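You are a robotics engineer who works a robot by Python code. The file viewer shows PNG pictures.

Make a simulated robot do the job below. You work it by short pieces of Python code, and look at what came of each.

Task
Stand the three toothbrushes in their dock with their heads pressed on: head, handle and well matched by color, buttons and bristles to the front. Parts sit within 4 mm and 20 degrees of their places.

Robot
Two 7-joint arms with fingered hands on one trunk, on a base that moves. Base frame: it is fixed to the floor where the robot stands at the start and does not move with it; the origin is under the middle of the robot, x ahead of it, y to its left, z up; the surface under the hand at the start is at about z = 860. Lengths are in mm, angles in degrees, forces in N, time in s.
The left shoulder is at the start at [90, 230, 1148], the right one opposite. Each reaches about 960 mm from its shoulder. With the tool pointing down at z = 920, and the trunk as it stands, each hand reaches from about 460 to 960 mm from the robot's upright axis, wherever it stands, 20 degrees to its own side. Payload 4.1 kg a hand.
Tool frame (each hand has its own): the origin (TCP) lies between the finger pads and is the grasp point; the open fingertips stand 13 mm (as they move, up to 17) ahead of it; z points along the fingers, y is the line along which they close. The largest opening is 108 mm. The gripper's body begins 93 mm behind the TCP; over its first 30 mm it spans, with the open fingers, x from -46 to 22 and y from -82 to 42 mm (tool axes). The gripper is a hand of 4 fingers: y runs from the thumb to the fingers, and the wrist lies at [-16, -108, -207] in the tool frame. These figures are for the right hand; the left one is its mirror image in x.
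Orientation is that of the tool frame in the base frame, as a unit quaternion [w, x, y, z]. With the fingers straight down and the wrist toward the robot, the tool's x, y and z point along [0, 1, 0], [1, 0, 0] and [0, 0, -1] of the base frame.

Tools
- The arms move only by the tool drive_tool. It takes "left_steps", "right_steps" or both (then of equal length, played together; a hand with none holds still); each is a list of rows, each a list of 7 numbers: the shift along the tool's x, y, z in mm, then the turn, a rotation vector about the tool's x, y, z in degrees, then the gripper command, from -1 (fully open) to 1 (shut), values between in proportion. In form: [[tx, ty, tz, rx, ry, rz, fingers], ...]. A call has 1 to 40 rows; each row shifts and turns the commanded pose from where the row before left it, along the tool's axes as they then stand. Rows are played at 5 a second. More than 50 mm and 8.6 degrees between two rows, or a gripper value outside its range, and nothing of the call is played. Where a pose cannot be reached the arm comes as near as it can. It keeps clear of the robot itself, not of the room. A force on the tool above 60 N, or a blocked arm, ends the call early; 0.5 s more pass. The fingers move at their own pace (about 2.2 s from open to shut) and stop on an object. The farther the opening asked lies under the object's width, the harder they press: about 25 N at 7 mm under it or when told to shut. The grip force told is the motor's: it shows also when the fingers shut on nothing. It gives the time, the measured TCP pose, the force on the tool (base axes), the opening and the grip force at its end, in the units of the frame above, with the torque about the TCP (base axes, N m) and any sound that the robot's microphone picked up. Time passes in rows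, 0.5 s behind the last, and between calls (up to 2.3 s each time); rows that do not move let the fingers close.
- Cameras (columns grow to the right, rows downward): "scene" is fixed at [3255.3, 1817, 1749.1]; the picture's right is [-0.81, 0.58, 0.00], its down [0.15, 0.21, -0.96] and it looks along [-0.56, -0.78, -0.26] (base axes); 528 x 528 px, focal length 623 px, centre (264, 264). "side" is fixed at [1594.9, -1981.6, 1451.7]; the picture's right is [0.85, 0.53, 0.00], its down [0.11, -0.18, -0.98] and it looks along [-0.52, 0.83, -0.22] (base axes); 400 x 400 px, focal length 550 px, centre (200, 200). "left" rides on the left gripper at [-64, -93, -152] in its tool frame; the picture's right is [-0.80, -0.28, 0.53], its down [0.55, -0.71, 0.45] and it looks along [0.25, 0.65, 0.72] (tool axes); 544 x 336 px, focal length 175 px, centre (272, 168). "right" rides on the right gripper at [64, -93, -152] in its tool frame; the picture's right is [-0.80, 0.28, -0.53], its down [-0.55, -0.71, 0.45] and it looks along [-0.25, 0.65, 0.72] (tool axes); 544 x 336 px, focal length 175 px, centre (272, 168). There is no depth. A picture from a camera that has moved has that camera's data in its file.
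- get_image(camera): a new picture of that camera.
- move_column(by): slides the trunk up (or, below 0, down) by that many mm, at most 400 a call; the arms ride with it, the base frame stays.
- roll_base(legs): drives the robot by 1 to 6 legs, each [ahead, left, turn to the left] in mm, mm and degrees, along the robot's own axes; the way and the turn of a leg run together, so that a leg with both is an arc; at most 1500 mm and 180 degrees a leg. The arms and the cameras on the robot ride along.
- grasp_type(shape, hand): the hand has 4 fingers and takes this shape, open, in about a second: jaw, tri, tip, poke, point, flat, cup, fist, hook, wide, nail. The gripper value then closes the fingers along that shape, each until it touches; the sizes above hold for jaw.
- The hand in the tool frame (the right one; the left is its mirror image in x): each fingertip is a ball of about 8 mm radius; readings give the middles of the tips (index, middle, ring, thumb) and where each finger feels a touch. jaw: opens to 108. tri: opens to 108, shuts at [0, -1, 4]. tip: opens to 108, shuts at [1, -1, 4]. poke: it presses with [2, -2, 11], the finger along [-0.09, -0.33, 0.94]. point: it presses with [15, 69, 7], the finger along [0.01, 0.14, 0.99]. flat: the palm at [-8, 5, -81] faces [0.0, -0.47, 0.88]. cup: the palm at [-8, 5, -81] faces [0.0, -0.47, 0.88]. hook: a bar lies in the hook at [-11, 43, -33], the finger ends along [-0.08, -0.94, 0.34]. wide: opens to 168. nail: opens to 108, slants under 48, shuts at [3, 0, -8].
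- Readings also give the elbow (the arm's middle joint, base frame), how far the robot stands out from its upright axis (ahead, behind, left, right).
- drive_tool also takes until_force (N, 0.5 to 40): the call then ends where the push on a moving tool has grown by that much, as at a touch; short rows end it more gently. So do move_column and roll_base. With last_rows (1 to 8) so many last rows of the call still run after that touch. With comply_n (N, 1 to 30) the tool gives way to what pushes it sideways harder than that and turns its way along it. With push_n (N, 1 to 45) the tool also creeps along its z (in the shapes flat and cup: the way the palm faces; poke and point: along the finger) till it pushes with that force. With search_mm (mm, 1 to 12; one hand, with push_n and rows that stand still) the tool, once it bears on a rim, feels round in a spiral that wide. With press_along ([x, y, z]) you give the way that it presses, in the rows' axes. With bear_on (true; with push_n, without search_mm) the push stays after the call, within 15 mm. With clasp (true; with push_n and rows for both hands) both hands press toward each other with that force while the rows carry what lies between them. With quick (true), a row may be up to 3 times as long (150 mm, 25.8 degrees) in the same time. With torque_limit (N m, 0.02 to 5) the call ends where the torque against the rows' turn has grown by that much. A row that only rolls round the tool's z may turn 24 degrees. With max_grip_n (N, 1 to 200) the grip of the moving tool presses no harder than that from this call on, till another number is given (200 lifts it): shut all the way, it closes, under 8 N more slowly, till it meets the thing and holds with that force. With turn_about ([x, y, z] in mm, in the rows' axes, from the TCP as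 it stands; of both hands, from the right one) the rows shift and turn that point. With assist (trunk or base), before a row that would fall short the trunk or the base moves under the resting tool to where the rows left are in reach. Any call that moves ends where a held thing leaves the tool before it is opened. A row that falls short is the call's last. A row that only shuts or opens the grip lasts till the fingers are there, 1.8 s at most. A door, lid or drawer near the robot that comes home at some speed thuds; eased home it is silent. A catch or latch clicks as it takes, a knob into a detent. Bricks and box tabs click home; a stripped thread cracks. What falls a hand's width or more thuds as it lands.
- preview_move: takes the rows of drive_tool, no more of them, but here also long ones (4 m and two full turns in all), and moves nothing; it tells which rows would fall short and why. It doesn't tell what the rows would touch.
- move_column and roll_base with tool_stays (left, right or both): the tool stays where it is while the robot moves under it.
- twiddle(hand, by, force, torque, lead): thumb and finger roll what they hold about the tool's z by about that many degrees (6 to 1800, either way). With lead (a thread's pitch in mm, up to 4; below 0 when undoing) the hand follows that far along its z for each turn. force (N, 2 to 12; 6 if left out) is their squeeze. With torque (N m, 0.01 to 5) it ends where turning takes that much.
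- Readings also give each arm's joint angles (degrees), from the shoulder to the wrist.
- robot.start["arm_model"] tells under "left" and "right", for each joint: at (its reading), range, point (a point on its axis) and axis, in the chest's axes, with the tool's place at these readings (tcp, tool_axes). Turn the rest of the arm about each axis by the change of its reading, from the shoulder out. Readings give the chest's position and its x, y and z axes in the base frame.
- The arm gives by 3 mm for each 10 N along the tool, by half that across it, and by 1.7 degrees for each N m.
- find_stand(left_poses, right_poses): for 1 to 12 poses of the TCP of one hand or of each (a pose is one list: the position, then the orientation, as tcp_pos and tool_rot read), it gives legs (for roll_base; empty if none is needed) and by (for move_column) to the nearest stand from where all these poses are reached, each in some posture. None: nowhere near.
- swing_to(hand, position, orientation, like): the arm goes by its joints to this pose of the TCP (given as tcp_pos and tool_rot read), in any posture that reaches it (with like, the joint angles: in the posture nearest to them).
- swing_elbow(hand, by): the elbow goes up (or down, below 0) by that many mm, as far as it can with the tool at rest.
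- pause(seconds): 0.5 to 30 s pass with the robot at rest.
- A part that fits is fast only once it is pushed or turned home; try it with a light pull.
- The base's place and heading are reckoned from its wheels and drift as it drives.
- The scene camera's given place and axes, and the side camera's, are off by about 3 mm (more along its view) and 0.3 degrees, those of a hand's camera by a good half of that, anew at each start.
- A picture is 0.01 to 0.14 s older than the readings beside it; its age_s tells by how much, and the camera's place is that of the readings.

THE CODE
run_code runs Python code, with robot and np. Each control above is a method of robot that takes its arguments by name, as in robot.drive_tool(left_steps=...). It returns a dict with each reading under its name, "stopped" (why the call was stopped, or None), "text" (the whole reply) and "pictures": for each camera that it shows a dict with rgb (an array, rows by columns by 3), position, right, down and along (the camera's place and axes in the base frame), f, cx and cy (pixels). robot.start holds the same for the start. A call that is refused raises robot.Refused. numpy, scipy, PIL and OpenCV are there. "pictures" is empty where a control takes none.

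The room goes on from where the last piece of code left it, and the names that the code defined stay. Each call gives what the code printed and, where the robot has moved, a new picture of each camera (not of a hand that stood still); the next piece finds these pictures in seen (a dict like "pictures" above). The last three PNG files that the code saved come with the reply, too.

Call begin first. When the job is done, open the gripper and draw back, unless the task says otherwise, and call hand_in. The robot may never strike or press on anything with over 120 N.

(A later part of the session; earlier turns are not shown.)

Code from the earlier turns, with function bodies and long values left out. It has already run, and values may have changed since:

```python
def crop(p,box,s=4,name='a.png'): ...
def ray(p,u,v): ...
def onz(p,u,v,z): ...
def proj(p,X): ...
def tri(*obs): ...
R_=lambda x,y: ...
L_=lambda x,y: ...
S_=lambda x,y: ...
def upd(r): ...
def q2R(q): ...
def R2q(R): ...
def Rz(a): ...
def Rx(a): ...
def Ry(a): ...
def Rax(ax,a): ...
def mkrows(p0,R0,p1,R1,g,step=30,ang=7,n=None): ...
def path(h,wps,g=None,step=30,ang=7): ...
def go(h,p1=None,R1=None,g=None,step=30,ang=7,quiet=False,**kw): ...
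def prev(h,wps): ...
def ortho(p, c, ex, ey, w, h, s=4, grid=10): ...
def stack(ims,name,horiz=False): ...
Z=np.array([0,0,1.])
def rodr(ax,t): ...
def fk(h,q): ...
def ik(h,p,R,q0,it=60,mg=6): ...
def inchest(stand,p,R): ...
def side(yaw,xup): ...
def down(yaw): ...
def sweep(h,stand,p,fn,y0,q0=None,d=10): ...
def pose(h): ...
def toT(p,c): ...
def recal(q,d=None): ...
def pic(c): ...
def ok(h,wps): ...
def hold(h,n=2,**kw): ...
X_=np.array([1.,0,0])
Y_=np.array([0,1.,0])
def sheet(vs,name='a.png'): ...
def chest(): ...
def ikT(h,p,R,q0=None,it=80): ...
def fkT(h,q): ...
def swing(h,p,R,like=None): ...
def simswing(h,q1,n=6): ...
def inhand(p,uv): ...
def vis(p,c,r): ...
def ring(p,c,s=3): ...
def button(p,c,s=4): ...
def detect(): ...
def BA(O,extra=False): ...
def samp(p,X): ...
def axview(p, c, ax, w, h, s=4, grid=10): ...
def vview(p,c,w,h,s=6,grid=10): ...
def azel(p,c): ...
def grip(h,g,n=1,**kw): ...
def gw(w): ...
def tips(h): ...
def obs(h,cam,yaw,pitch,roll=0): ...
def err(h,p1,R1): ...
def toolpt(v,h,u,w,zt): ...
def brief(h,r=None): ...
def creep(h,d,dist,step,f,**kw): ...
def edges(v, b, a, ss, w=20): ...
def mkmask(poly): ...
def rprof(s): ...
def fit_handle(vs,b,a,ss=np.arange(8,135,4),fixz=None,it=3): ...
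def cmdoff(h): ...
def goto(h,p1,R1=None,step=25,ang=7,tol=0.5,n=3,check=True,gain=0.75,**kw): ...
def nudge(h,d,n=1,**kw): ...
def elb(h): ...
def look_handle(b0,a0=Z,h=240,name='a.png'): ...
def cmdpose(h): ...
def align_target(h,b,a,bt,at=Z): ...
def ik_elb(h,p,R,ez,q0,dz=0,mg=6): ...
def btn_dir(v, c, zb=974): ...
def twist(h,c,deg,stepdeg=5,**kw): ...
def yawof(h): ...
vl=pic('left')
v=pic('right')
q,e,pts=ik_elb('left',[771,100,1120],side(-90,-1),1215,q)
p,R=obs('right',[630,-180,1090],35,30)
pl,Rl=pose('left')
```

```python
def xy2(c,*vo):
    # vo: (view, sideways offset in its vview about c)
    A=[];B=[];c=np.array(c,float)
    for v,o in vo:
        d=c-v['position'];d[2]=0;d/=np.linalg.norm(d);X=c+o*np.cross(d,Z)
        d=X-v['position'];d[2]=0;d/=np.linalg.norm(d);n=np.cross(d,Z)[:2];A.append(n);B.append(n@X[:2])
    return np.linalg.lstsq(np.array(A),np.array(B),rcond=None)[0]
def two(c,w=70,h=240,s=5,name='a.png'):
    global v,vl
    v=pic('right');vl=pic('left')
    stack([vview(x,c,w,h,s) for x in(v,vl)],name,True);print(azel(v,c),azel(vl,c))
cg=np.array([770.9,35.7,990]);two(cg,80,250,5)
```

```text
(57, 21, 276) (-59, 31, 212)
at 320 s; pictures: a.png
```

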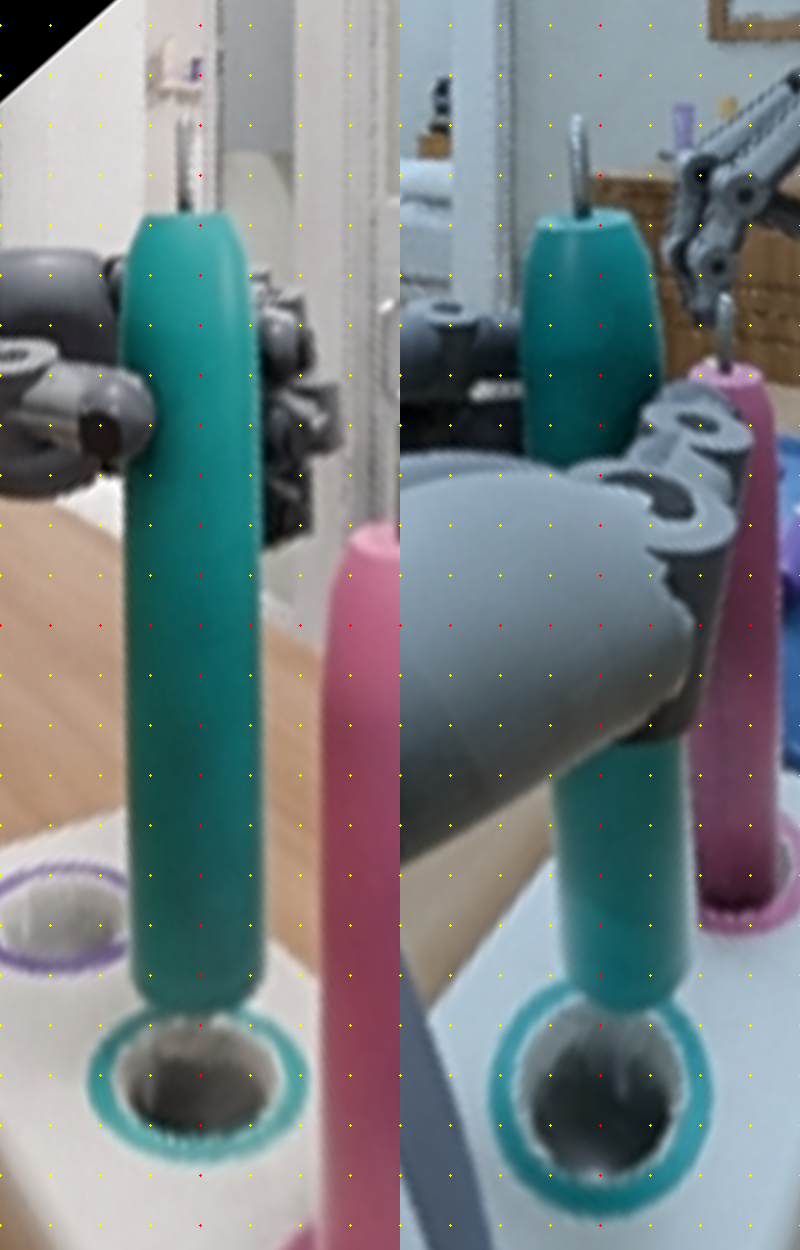

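```python
def axis_from(c,top,butt,zt,zb):
    t=np.r_[xy2(c,(v,top[0]),(vl,top[1])),zt];b=np.r_[xy2(c,(v,butt[0]),(vl,butt[1])),zb];a=(t-b)/np.linalg.norm(t-b);print('butt',b,'axis',np.round(a,3).tolist());return b,a
b,a=axis_from(cg,(-3.4,-4.6),(-0.4,5.6),1090,922)
pt,Rt=align_target('left',b,a,[770.9,35.7,911])
goto('left',pt,Rt,step=5,ang=2,n=2);print(elb('left'))
two(cg,80,250,5)
```

```text
butt [767.3  30.7 922. ] axis [0.026, 0.074, 0.997]
left t 324.0 stop None p [ 772.7   38.4 1023.1] x [0.023, 0.077, -0.997] z [0.005, -0.997, -0.077] F [ 0.1  0.2 -1.2] T [0.01, 0.05, -0.04] w 24.0 gf 11.9 J [68, 74, -74, 101, -139, -14, -45]
    left_touch [[-8.8, 12.6, 2.7], [10.5, 11.3, 3.4], [28.7, 11.3, -0.1], [0.7, -14.9, 2.9]]
[ 429.6  457.8 1141.2]
(57, 21, 276) (-57, 31, 206)
at 324 s; pictures: scene, left, side, a.png
```

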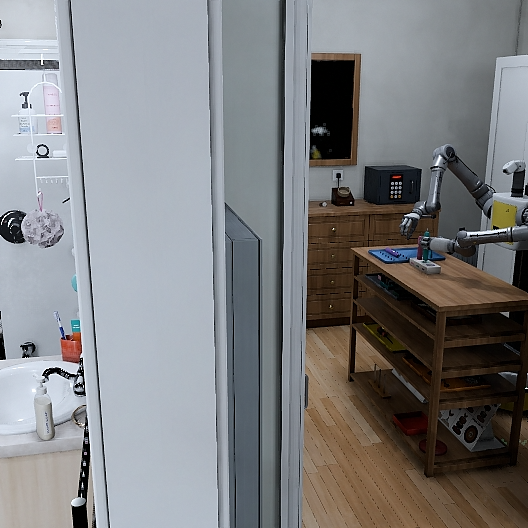

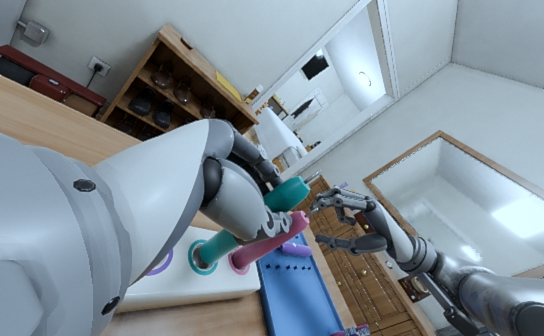

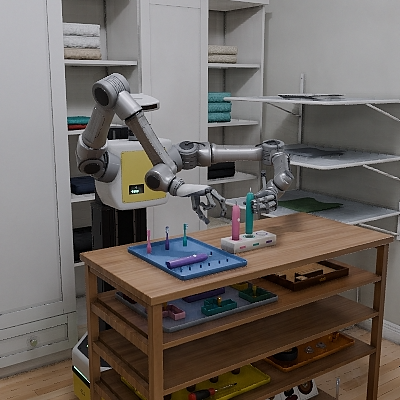

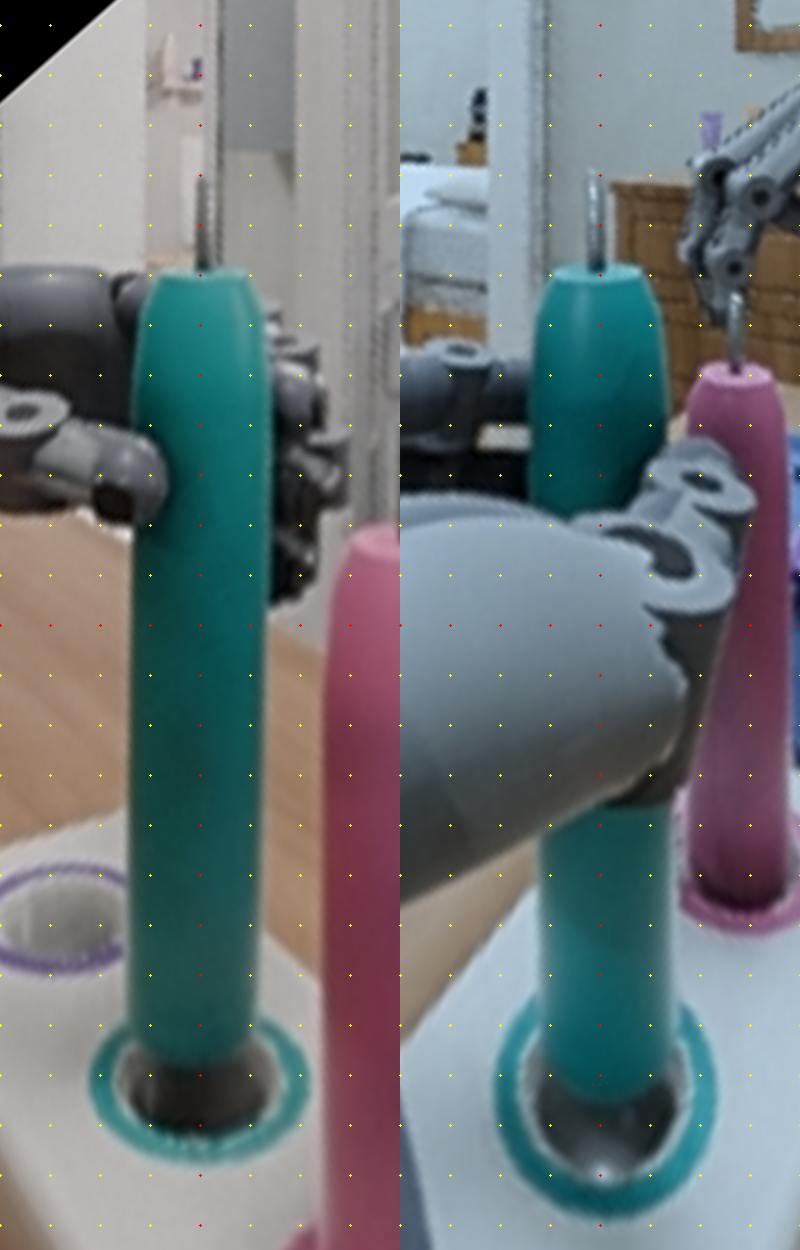

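```python
nudge('left',[0.9,-0.8,0])
r=creep('left',-Z,42,1.3,4);print(elb('left'))
r=hold('left',3);brief('left',r)
two(cg-[0,0,30],80,250,4)
```

```text
left t 324.9 stop None p [ 771.9   36.7 1022.8] x [0.021, 0.078, -0.997] z [0.004, -0.997, -0.077] F [ 1.2  0.6 -0.8] T [0.05, 0.01, 0.02] w 24.7 gf 11.9 J [68, 74, -74, 101, -139, -14, -45]
    left_touch [[-8.6, 13.0, 2.9], [10.5, 11.9, 3.6], [28.4, 10.8, -0.3], [1.2, -14.6, 1.5]]
left t 331.8 stop stopped in row 32 (left hand): the force on the tool changed by as much as was asked; the commanded pose now lies on the row's line, as far along as the tool got p [773.6  35.8 986.2] x [0.021, 0.078, -0.997] z [0.004, -0.997, -0.077] F [-0.3  0.2  1. ] T [0.03, -0.02, -0.04] w 25.2 gf 11.6 J [63, 71, -73, 99, -140, -16, -49]
    left_touch [[-8.7, 12.9, 2.6], [10.0, 12.1, 2.6], [27.1, 11.4, 0.2], [1.5, -14.7, 2.4]]
    stopped in row 32 (left hand) the force on the tool changed by as much as was asked; the commanded pose now lies on the row's line, as far along as the tool got
[ 435.3  455.3 1111.1]
left t 332.9 stop None p [773.5  36.  986.1] x [0.021, 0.078, -0.997] z [0.004, -0.997, -0.077] F [-0.   0.3  1.2] T [0.01, -0.01, 0.02] w 24.3 gf 11.9 J [63, 71, -73, 99, -140, -16, -49]
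    left_touch [[-8.9, 13.0, 3.0], [10.1, 12.0, 3.4], [26.8, 10.7, -0.1], [1.2, -15.2, 2.7]]
(57, 27, 289) (-57, 30, 199)
at 333 s; pictures: scene, left, side, a.png
```

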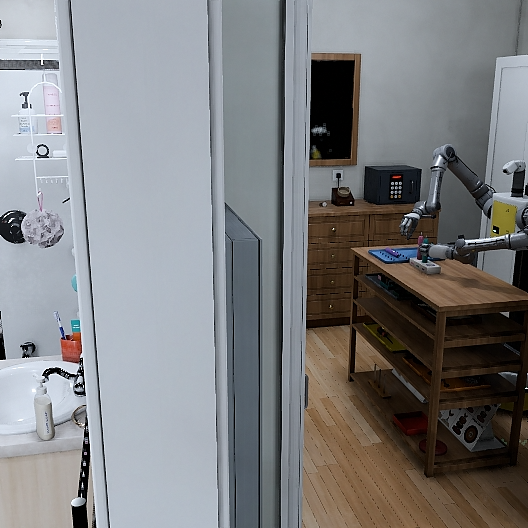

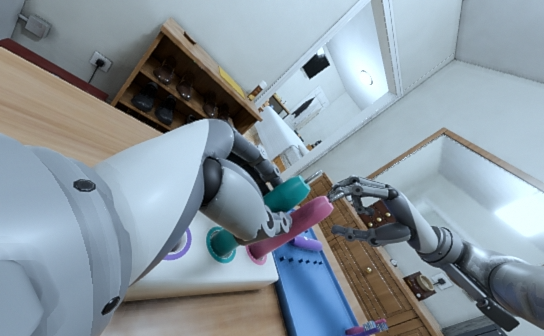

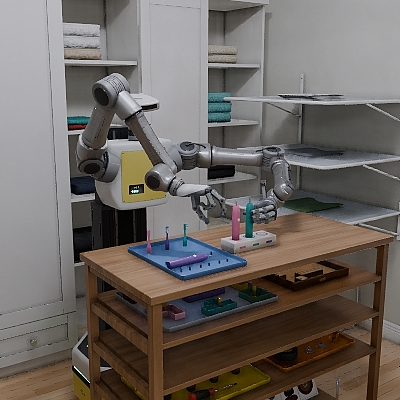

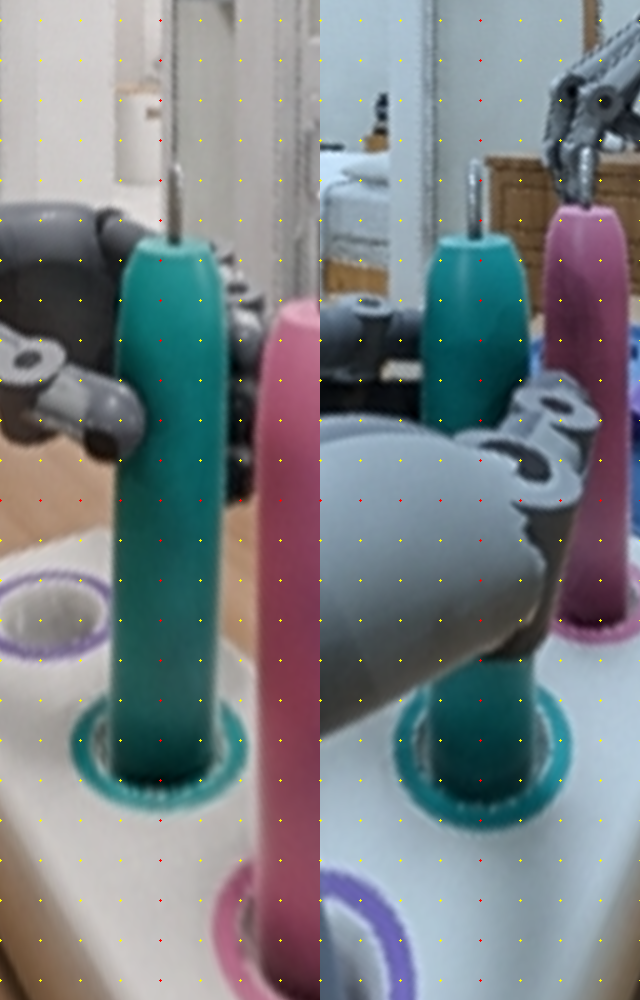

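```python
r=grip('left',gw(50),3)
goto('left',[773,105,995],step=10,n=0)
goto('left',[800,170,1080],side(-92,-1),step=15,n=0)
goto('left',[850,200,1090],side(-102,-1),step=15,n=0);print(elb('left'))
vl=pic('left');cg=np.array([770.9,35.7,0])
stack([btn_dir(vl,cg),vview(vl,cg+[0,0,970],200,200,4)],'a.png')
print(ok('right',[([796,-160,1130],None)]))
goto('right',[796,-160,1130],n=0)
q,e,pts=ik_elb('right',[771,-60,1150],down(100),1260,[95,40,-70,100,110,-50,-20]);print(q,e);simswing('right',q)
```

```text
left t 336.6 stop None p [773.4 104.2 994.8] x [0.023, 0.077, -0.997] z [0.005, -0.997, -0.077] F [ 0.3 -0.2  0.7] T [-0.0, 0.01, -0.01] w 49.9 gf 0.0 J [67, 78, -79, 96, -144, -25, -41]
left t 338.6 stop None p [ 799.3  170.3 1078.7] x [-0.001, 0.009, -1.0] z [-0.036, -0.999, -0.009] F [-0.3  0.1  0.2] T [-0.02, 0.01, -0.01] w 49.9 gf 0.1 J [80, 82, -89, 86, -150, -38, -23]
left t 340.0 stop None p [ 851.7  200.  1090.5] x [0.003, -0.006, -1.0] z [-0.207, -0.978, 0.005] F [-0.1  0.2  0.1] T [0.0, -0.01, 0.0] w 49.9 gf 0.0 J [89, 68, -104, 57, -148, -64, -16]
[ 473.4  413.  1203.3]
True
right t 342.0 stop None p [ 793.1 -161.9 1131.4] x [-0.577, 0.817, -0.005] z [0.412, 0.286, -0.865] F [ 0.5  0.5 -1.2] T [0.02, 0.01, -0.03] w 45.7 gf 0.0 J [150, 45, -146, 117, 162, 21, -10]
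[101.8  36.9 -59.1  71.3 123.8 -82.4 -37.2] 3.4723134602294414e-13
[ 790.6 -159.1 1126.8] z [0.41, 0.28, -0.86] elbow [ 398.  -383.6 1477.9] wrist [ 638.  -285.5 1258.4]
[ 767.7  -58.8 1098.7] z [0.22, 0.24, -0.94] elbow [ 445.9 -376.8 1445.4] wrist [ 677.9 -203.2 1266.5]
[ 744.     2.1 1097.7] z [0.12, 0.17, -0.98] elbow [ 487.5 -373.9 1406.3] wrist [ 704.2 -138.7 1287.4]
[ 736.    22.5 1116.5] z [0.08, 0.1, -0.99] elbow [ 522.3 -375.1 1361.8] wrist [ 728.8 -106.  1319.1]
[ 747.6    1.4 1140.1] z [0.05, 0.04, -1.0] elbow [ 549.8 -380.4 1312.8] wrist [ 761.5 -113.9 1350.4]
[ 771.  -60. 1150.] z [0.0, -0.0, -1.0] elbow [ 569.5 -389.5 1260. ] wrist [ 805.8 -163.8 1363.9]
at 342 s; pictures: scene, right, left, side, a.png
```

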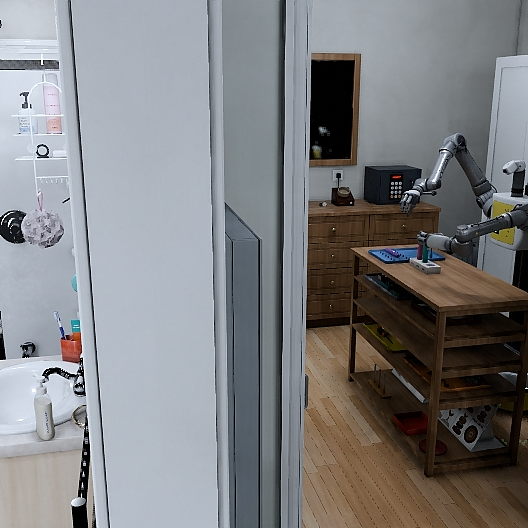

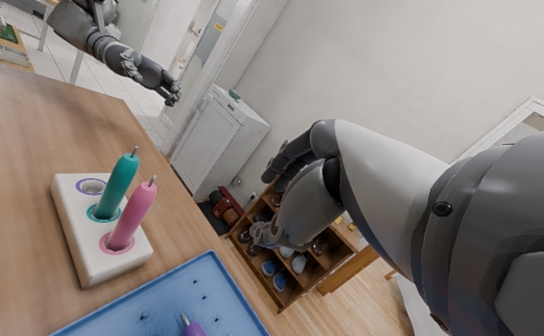

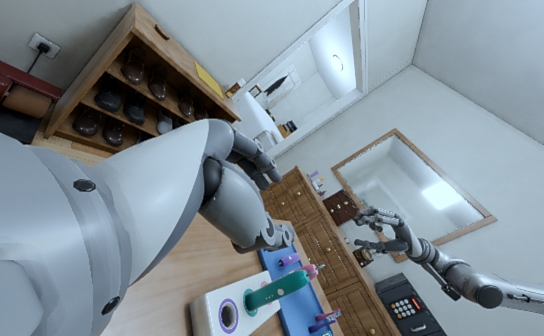

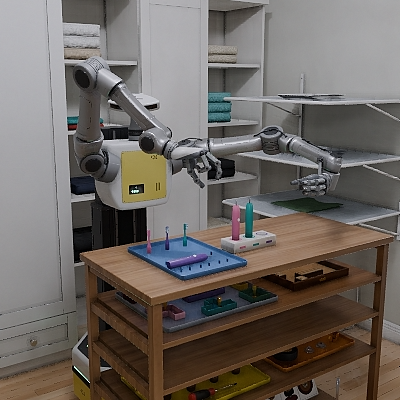

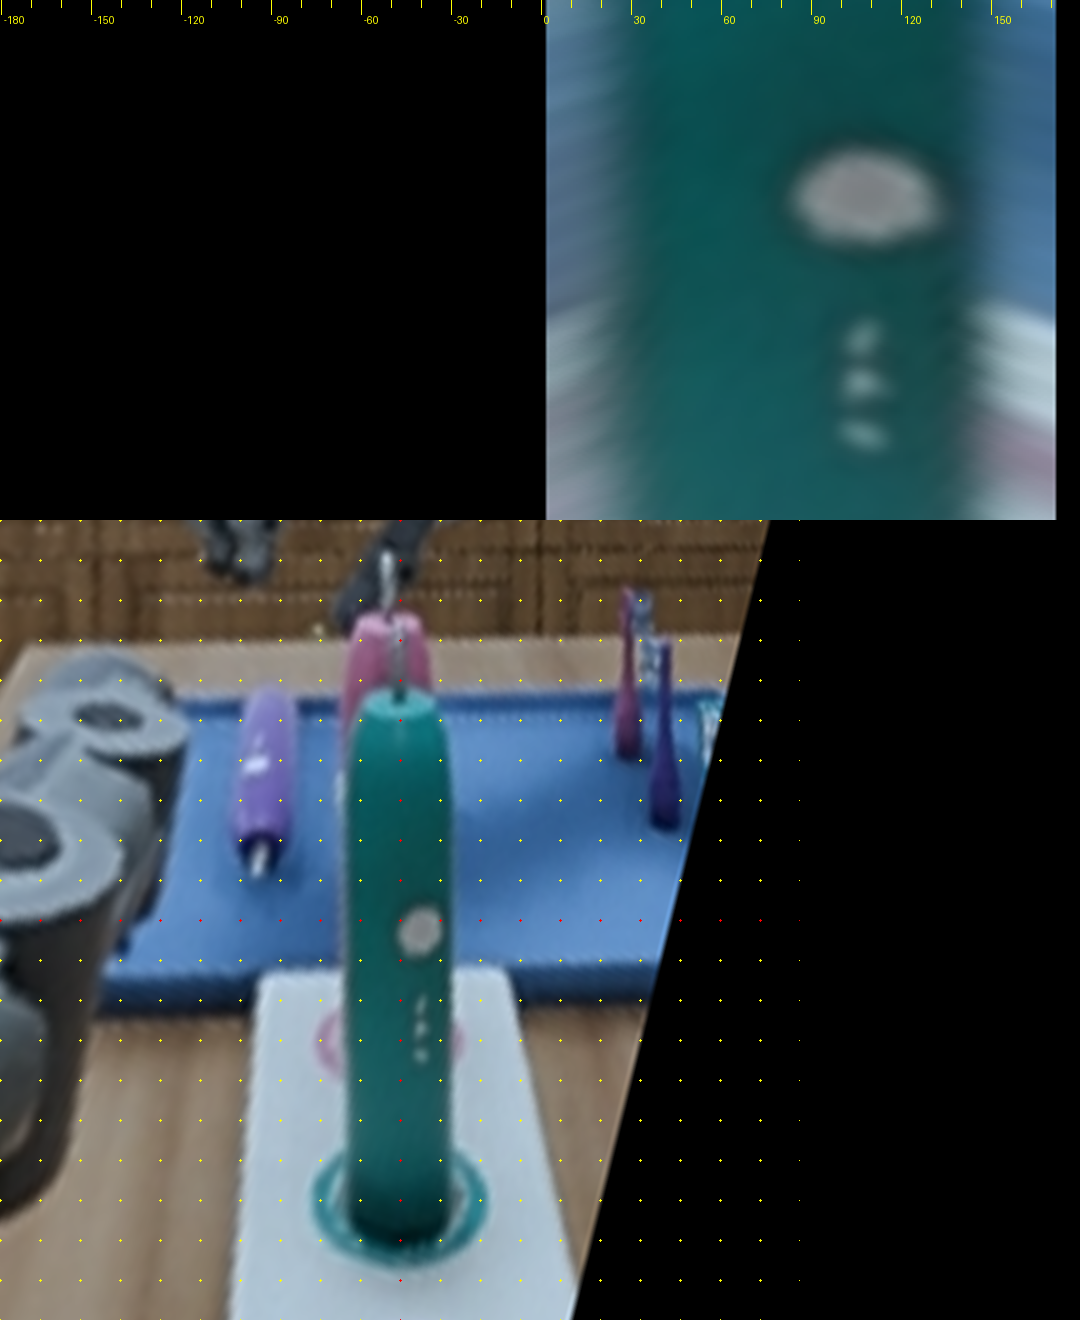

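```python
q,e,pts=ik_elb('right',[771,-130,1175],down(95),1270,q)
swing('right',[771,-130,1175],down(95),q)
grip('right',gw(42),2)
R0=down(98)
print(ok('right',[(cg+[0,0,1100],R0),(cg+[0,0,1003],R0),(cg+[0,0,1003],down(-10))]))
goto('right',cg+[0,0,1110],R0,n=0)
goto('right',cg+[0,0,1062],R0,step=10,n=2);print(elb('right'))
two(cg+[0,0,1010],160,240,4)
```

```text
right t 345.4 stop None p [ 772.3 -130.3 1175.5] x [-0.997, -0.083, -0.002] z [0.002, 0.0, -1.0] F [0.6 0.1 0.2] T [-0.01, -0.0, -0.01] w 45.7 gf 0.0 J [102, 46, -59, 77, 126, -83, -34]
True
right t 348.3 stop None p [ 770.5   34.  1110.1] x [-0.99, -0.143, 0.004] z [-0.004, -0.001, -1.0] F [-0.2  0.2 -0.3] T [0.0, 0.0, 0.0] w 41.9 gf 0.0 J [102, 26, -61, 69, 118, -75, -32]
right t 350.8 stop None p [ 771.    35.5 1062.2] x [-0.991, -0.135, -0.008] z [0.008, 0.002, -1.0] F [0.3 0.1 0.5] T [-0.01, 0.04, 0.0] w 41.9 gf 0.0 J [98, 27, -64, 73, 116, -70, -31]
[ 584.4 -339.2 1209.2]
(64, 61, 234) (-94, 23, 363)
at 351 s; pictures: scene, right, side, a.png
```

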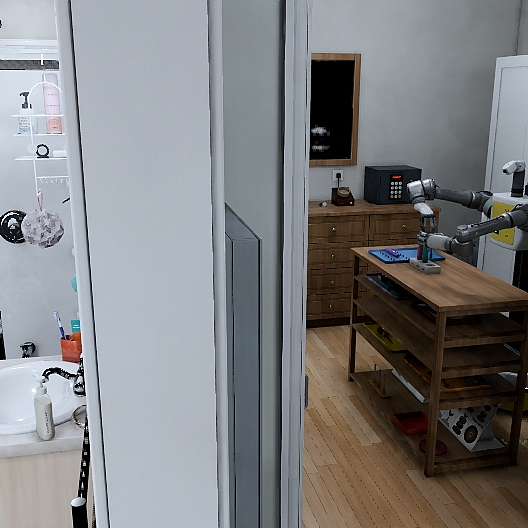

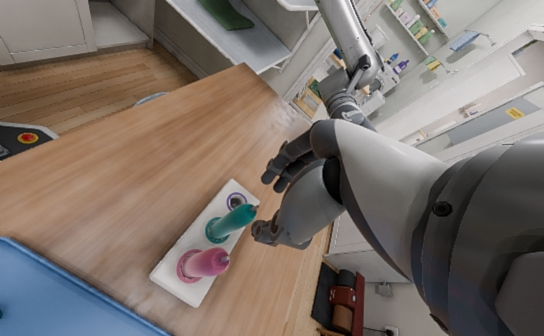

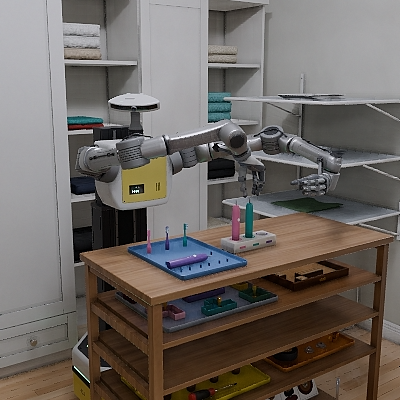

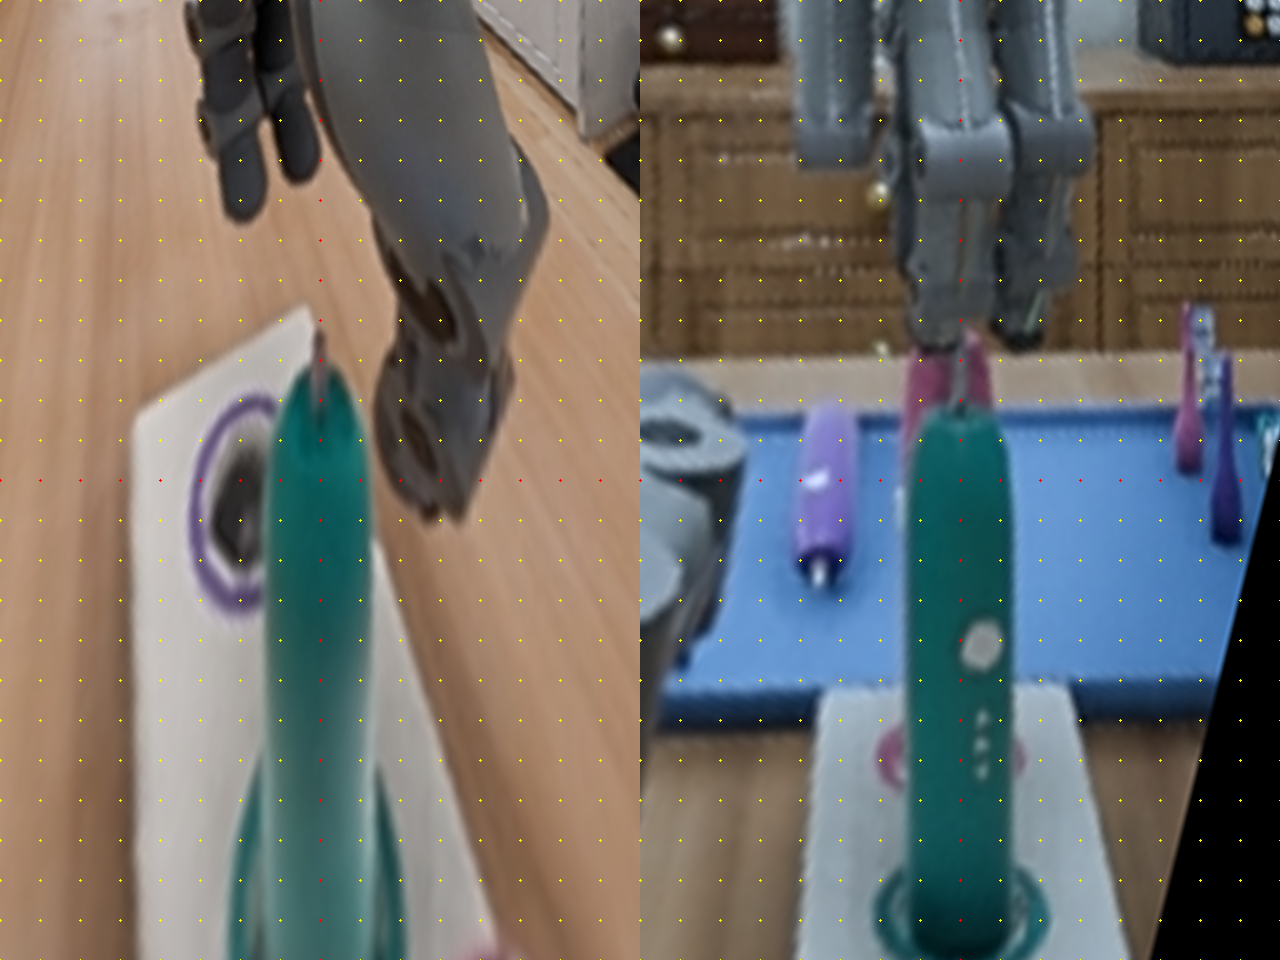

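```python
goto('right',cg+[0,0,1004],R0,step=6,n=2,until_force=4)
r=grip('right',gw(15),3,max_grip_n=8);brief('right',r);y0=yawof('right')
vl0=pic('left')
r=twist('right',cg,-45,torque_limit=0.35);print(yawof('right')-y0)
vl=pic('left')
stack([btn_dir(x,cg) for x in(vl0,vl)],'b.png')
stack([vview(x,cg+[0,0,980],140,260,3) for x in(vl0,vl)],'a.png',True)
```

```text
right t 354.7 stop None p [ 770.4   36.  1004. ] x [-0.99, -0.143, 0.002] z [-0.001, -0.004, -1.0] F [-0.1  0.7  0.4] T [-0.01, -0.02, -0.03] w 41.9 gf 0.0 J [94, 27, -67, 76, 114, -66, -32]
right t 356.4 stop None p [ 770.8   36.4 1004.3] x [-0.99, -0.143, 0.002] z [-0.001, -0.004, -1.0] F [-0.1  0.1  0.1] T [-0.03, -0.01, -0.01] w 19.5 gf 5.3 J [94, 27, -67, 76, 114, -66, -32]
    right_touch [[7.2, 12.4, 4.7], [-6.6, 12.1, 4.6], None, [-1.2, -12.4, 4.2]]
right t 358.7 stop None p [ 770.2   37.4 1004. ] x [-0.798, 0.603, 0.002] z [-0.002, 0.0, -1.0] F [ 0.1  0.  -0.1] T [0.02, -0.0, 0.02] w 21.2 gf 6.1 J [102, 34, -85, 98, 82, -49, 39]
    right_touch [[7.4, 11.9, 5.3], [-6.0, 12.2, 5.2], None, [-0.6, -12.9, 3.3]]
-45.29660027976707
at 359 s; pictures: scene, right, side, b.png, a.png
```

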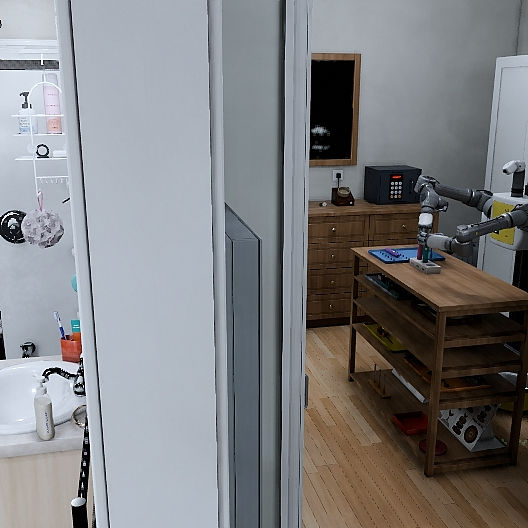

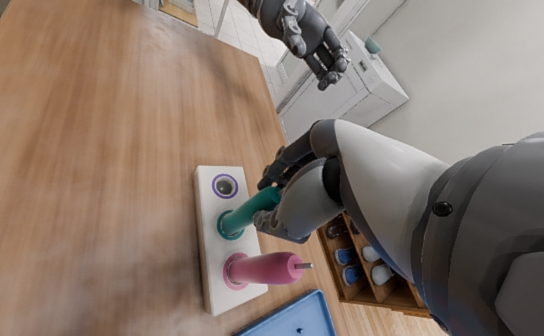

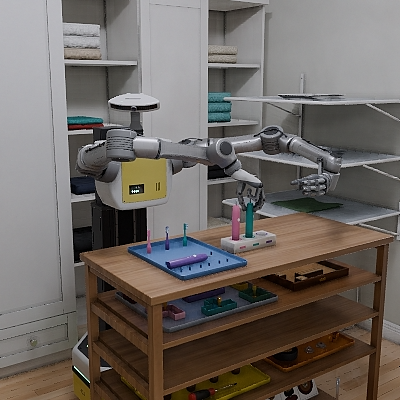

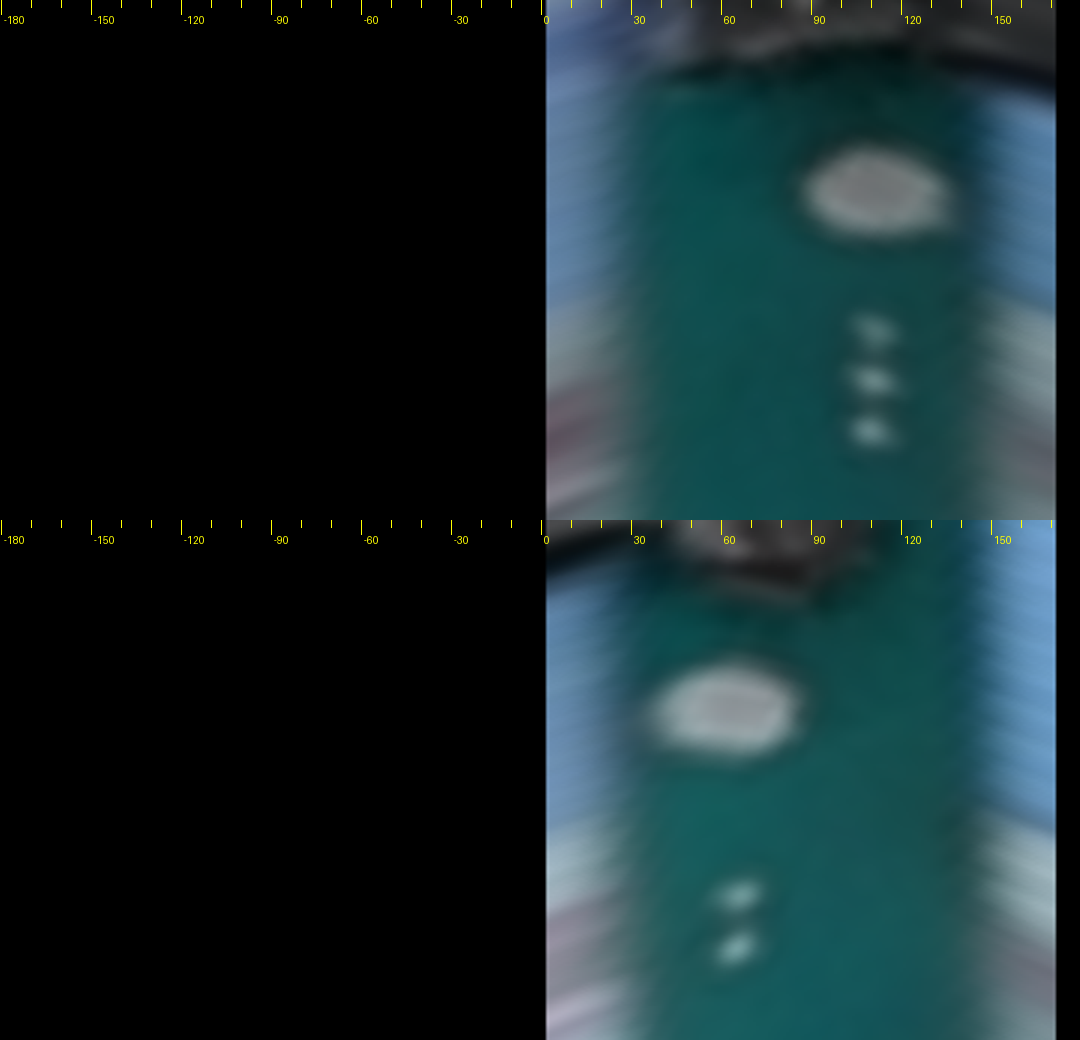

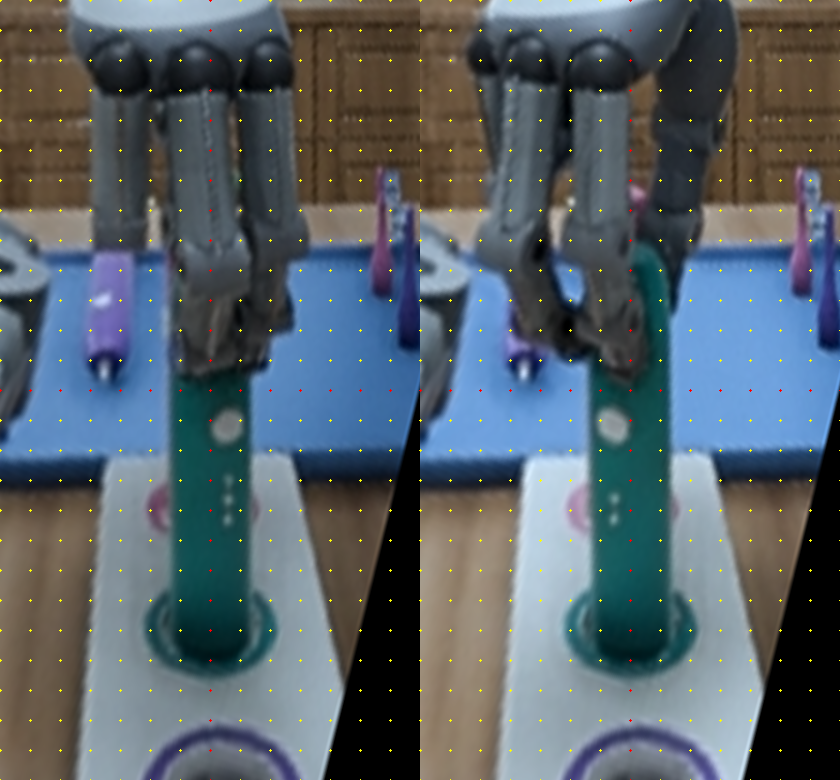

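```python
r=twist('right',cg,-64,torque_limit=0.35);print(yawof('right')-y0)
r=grip('right',gw(44),3);brief('right',r)
p,R=pose('right');goto('right',p+[0,0,100],step=10,n=0)
v=pic('right');vl=pic('left');vs=pic('side');vc=pic('scene')
stack([vview(x,[770.5,5,960],180,220,3) for x in(vl,vs,vc)],'a.png',True)
```

```text
right t 362.5 stop None p [ 771.7   37.5 1004.4] x [0.191, 0.982, -0.002] z [-0.001, -0.002, -1.0] F [-0.2 -0.1 -0.5] T [-0.0, 0.01, -0.02] w 21.1 gf 5.5 J [110, 23, -91, 95, 73, -81, 109]
    right_touch [[6.3, 11.8, 4.9], [-6.2, 11.7, 4.4], None, [-0.9, -13.5, 2.7]]
-109.24511867302088
right t 364.3 stop None p [ 771.8   38.  1004.3] x [0.191, 0.982, -0.002] z [-0.001, -0.002, -1.0] F [-0.1  0.   0.1] T [-0.04, -0.03, 0.01] w 43.9 gf 0.0 J [110, 23, -91, 95, 73, -81, 109]
right t 366.8 stop None p [ 772.7   37.5 1104.2] x [0.191, 0.982, -0.002] z [-0.001, -0.002, -1.0] F [-0.4  0.4  0. ] T [-0.01, -0.01, 0.02] w 43.9 gf 0.1 J [116, 25, -86, 90, 81, -86, 101]
at 367 s; pictures: scene, right, side, a.png
```

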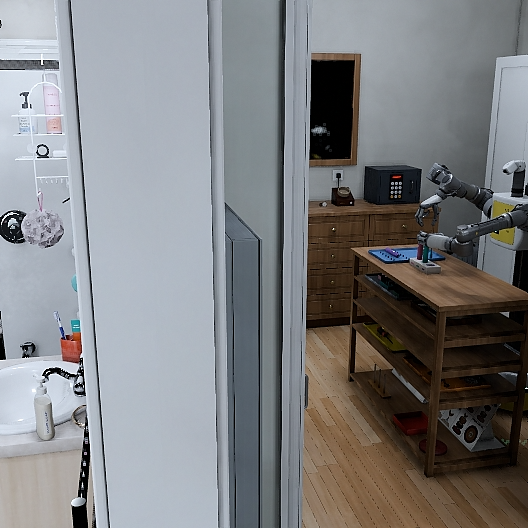

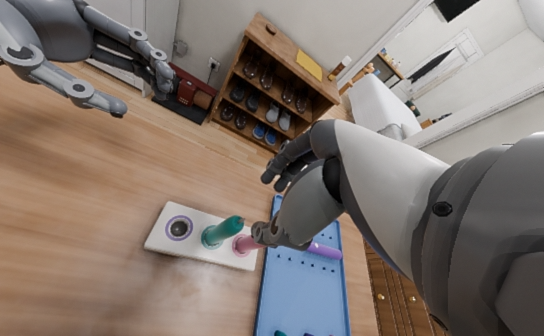

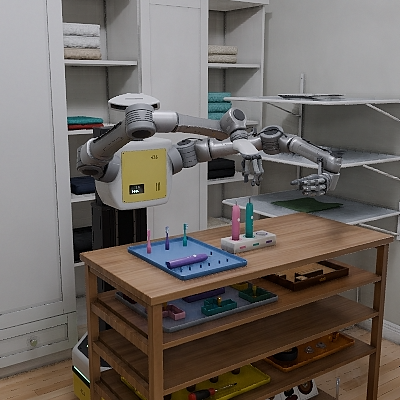

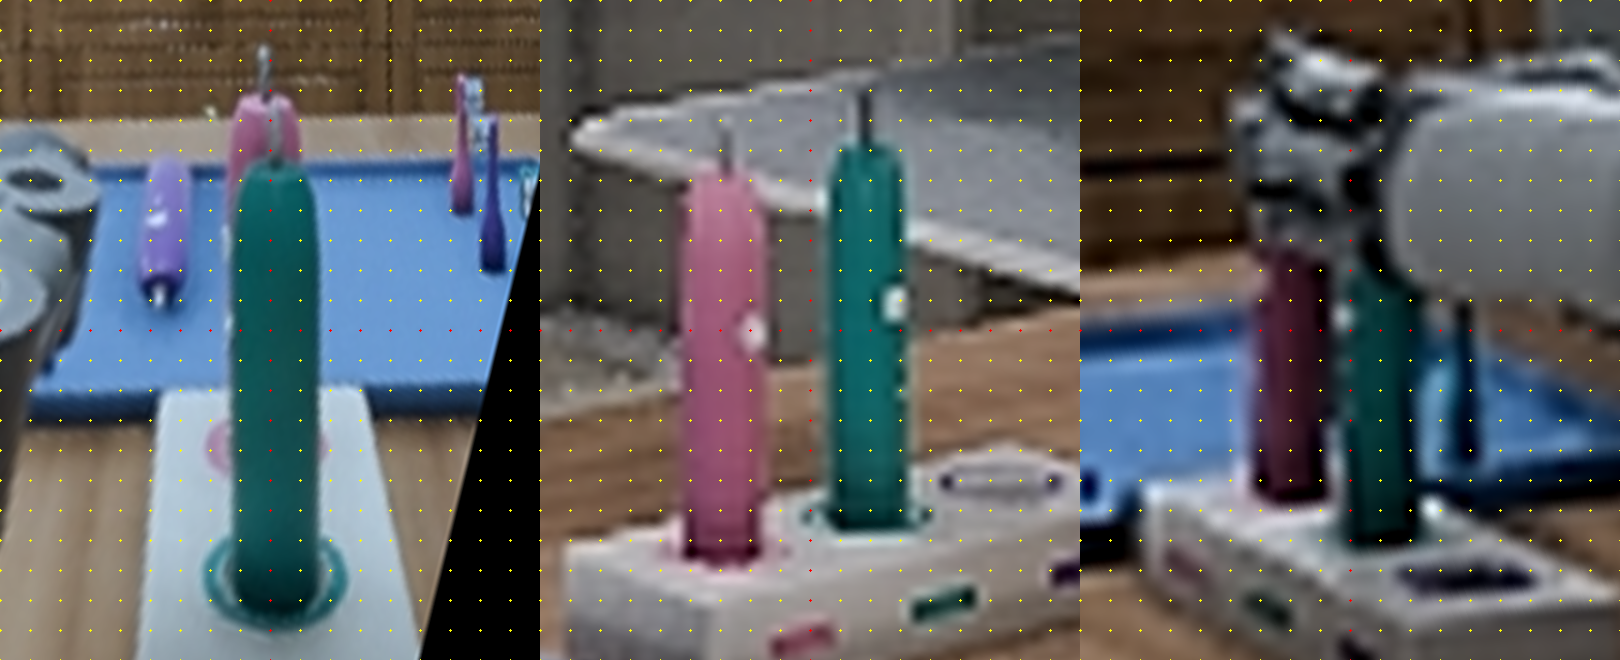

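```python
print(ik_elb('left',[815,-240,878],down(0),1200,[100,15,-88,70,-112,70,-100])[:2])
for yaw in(-20,-35,-50,-70):
    for ez in(1000,1080,1160):
        for q0 in([60,50,-60,95,-100,30,80],[60,50,-60,95,-100,-30,80],[60,50,-60,95,20,30,-40]):
            q,e,pts=ik_elb('left',[772,98,973],side(yaw,1),ez,q0)
            if e<1 and abs(pts[3][2]-ez)<30:print(yaw,ez,q.round(),pts[3].round(),pts[4].round())
```

```text
(array([ 103. ,   12.7,  -95.9,   59.2, -104.7,   62.1, -103.8]), np.float64(1.863104593814518e-13))
-20 1000 [ 31.  69. -47. 121.  33.   6. -55.] [ 351.  488. 1000.] [437. 421. 979.]
-20 1000 [ 31.  69. -47. 121.  33.   6. -55.] [ 351.  488. 1000.] [437. 421. 979.]
-20 1080 [  45.   77.  -59.  126.   88.   11. -102.] [ 369.  498. 1077.] [ 448.  425. 1050.]
-20 1080 [  50.   77.  -56.  111. -158.  -15.  151.] [ 384.  493. 1097.] [ 481.  443. 1081.]
-20 1080 [  46.   77.  -61.  126.   88.   11. -102.] [ 370.  498. 1080.] [ 449.  425. 1052.]
-20 1160 [  72.   79.  -88.  105. -125.  -28.  123.] [ 411.  477. 1160.] [ 505.  436. 1119.]
-20 1160 [  68.   81.  -89.  127.   92.   25. -102.] [ 396.  486. 1151.] [ 467.  417. 1102.]
-35 1000 [ 35.  67. -49. 101.  -5.  35. -17.] [ 374.  477. 1000.] [473. 437. 972.]
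-35 1000 [ 35.  67. -49. 101.  -5.  35. -17.] [ 374.  477. 1000.] [473. 437. 972.]
-35 1080 [ 51.  75. -73. 108.  25.  34. -43.] [ 390.  488. 1080.] [ 478.  441. 1034.]
-35 1080 [ 51.  75. -73. 108.  25.  34. -43.] [ 390.  488. 1080.] [ 478.  441. 1034.]
-35 1160 [ 70.  78. -97. 112.  45.  39. -60.] [ 410.  479. 1146.] [ 489.  433. 1085.]
-35 1160 [  73.   77.  -86.   98. -152.  -41.  150.] [ 422.  469. 1160.] [ 523.  437. 1127.]
-35 1160 [  74.   78. -103.  112.   49.   41.  -63.] [ 415.  474. 1160.] [ 493.  429. 1096.]
-50 1000 [ 42.  62. -51.  86. -11.  59. -12.] [ 411.  455. 1000.] [515. 432. 972.]
-50 1000 [ 42.  62. -51.  86. -11.  59. -12.] [ 411.  455. 1000.] [515. 432. 972.]
-50 1080 [ 57.  70. -78.  92.  12.  57. -30.] [ 425.  466. 1080.] [ 521.  439. 1033.]
-50 1080 [ 57.  70. -78.  92.  12.  57. -30.] [ 425.  466. 1080.] [ 521.  439. 1033.]
-50 1160 [  79.   72. -110.   96.   32.   61.  -47.] [ 449.  450. 1160.] [ 535.  426. 1095.]
-50 1160 [  79.   71.  -94.   85. -158.  -62.  156.] [ 458.  441. 1169.] [ 562.  423. 1137.]
-50 1160 [  79.   72. -110.   96.   32.   61.  -47.] [ 449.  450. 1160.] [ 535.  426. 1095.]
-70 1000 [ 52.  53. -55.  63. -15.  90. -10.] [ 474.  400. 1000.] [581. 399. 973.]
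-70 1000 [ 52.  53. -55.  63. -15.  90. -10.] [ 474.  400. 1000.] [581. 399. 973.]
-70 1080 [ 66.  60. -87.  69.   7.  87. -26.] [ 486.  414. 1080.] [ 587.  409. 1036.]
-70 1080 [ 66.  60. -87.  69.   7.  87. -26.] [ 486.  414. 1080.] [ 587.  409. 1036.]
-70 1160 [  85.   60. -123.   73.   28.   90.  -42.] [ 510.  389. 1160.] [ 602.  391. 1100.]
-70 1160 [  86.   58. -105.   62. -158.  -92.  158.] [ 520.  375. 1171.] [ 626.  377. 1142.]
-70 1160 [  85.   60. -123.   73.   28.   90.  -42.] [ 510.  389. 1160.] [ 602.  391. 1100.]
at 367 s; pictures: none, as the robot has not moved
```

```python
goto('right',[790,-200,1140],down(0),n=0)
goto('right',[790,-490,1130],down(20),n=0)
goto('left',[780,190,1160],side(-95,-1),n=0)
q,e=ikT('left',[750,100,1170],down(0),[103,60,-70,95,-100,85,-115]);simswing('left',q)
swing('left',[750,100,1170],down(0),q)
grip('left',gw(39),3)
Rg=down(-0.2)
goto('left',[815,-240,1130],Rg,n=0)
goto('left',[815,-240.5,935],Rg,step=15,n=1);print(elb('left'))
vl=pic('left');ortho(vl,[815,-265,877.5],-Y_,X_,200,120,6).save('a.png')
```

```text
right t 369.6 stop None p [ 790.8 -198.1 1139.3] x [0.003, 1.0, 0.006] z [0.006, 0.006, -1.0] F [ 0.1 -0.2 -0.2] T [0.0, 0.0, 0.01] w 43.9 gf 0.0 J [110, 59, -83, 110, 80, -76, 78]
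right t 372.5 stop None p [ 792.  -491.1 1130.8] x [-0.346, 0.938, 0.003] z [-0.009, -0.0, -1.0] F [-0.8 -0.2 -0.1] T [-0.0, 0.01, -0.01] w 43.9 gf 0.1 J [97, 86, -78, 98, 102, -63, 15]
left t 374.6 stop None p [ 780.9  190.4 1162.5] x [-0.001, 0.003, -1.0] z [-0.085, -0.996, -0.003] F [ 0.2 -0.1  0. ] T [-0.02, -0.01, 0.0] w 49.9 gf 0.0 J [101, 86, -107, 86, -147, -45, -16]
[ 776.6  192.5 1156.6] z [-0.09, -1.0, 0.0] elbow [ 378.2  466.9 1262.7] wrist [ 686.7  408.1 1147.2]
[ 854.   163.9 1199.6] z [0.26, -0.96, -0.13] elbow [ 397.4  452.4 1271.7] wrist [ 701.9  341.3 1191.8]
[ 898.6  147.1 1217. ] z [0.51, -0.8, -0.33] elbow [ 415.1  436.5 1281.2] wrist [ 704.1  276.5 1239.2]
[ 898.6  130.6 1206.1] z [0.55, -0.57, -0.61] elbow [ 431.   419.5 1291. ] wrist [ 693.9  216.  1288. ]
[ 846.9  111.4 1182. ] z [0.35, -0.31, -0.88] elbow [ 445.3  401.5 1301. ] wrist [ 672.5  162.  1336.7]
[ 750.  100. 1170.] z [0.0, -0.0, -1.0] elbow [ 457.8  382.6 1311.2] wrist [ 641.8  116.2 1384. ]
left t 377.7 stop None p [ 749.1  101.5 1171.3] x [0.0, 1.0, 0.0] z [0.0, 0.0, -1.0] F [0.1 0.6 0.2] T [-0.03, 0.04, 0.02] w 49.7 gf 0.0 J [107, 69, -74, 93, -92, 81, -131]
left t 383.0 stop None p [ 813.8 -239.7 1129.8] x [0.0, 1.0, 0.0] z [0.0, 0.0, -1.0] F [-0.8 -0.7  0. ] T [-0.01, 0.01, 0.01] w 39.7 gf 0.1 J [115, 19, -77, 52, -100, 81, -122]
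left t 386.6 stop None p [ 816.5 -240.2  935.1] x [0.01, 1.0, 0.002] z [-0.003, 0.002, -1.0] F [ 0.6 -0.5  0.8] T [0.02, -0.02, -0.01] w 39.7 gf 0.1 J [102, 16, -85, 62, -109, 70, -108]
[ 582.7   80.7 1208.6]
at 387 s; pictures: scene, right, left, side, a.png
```

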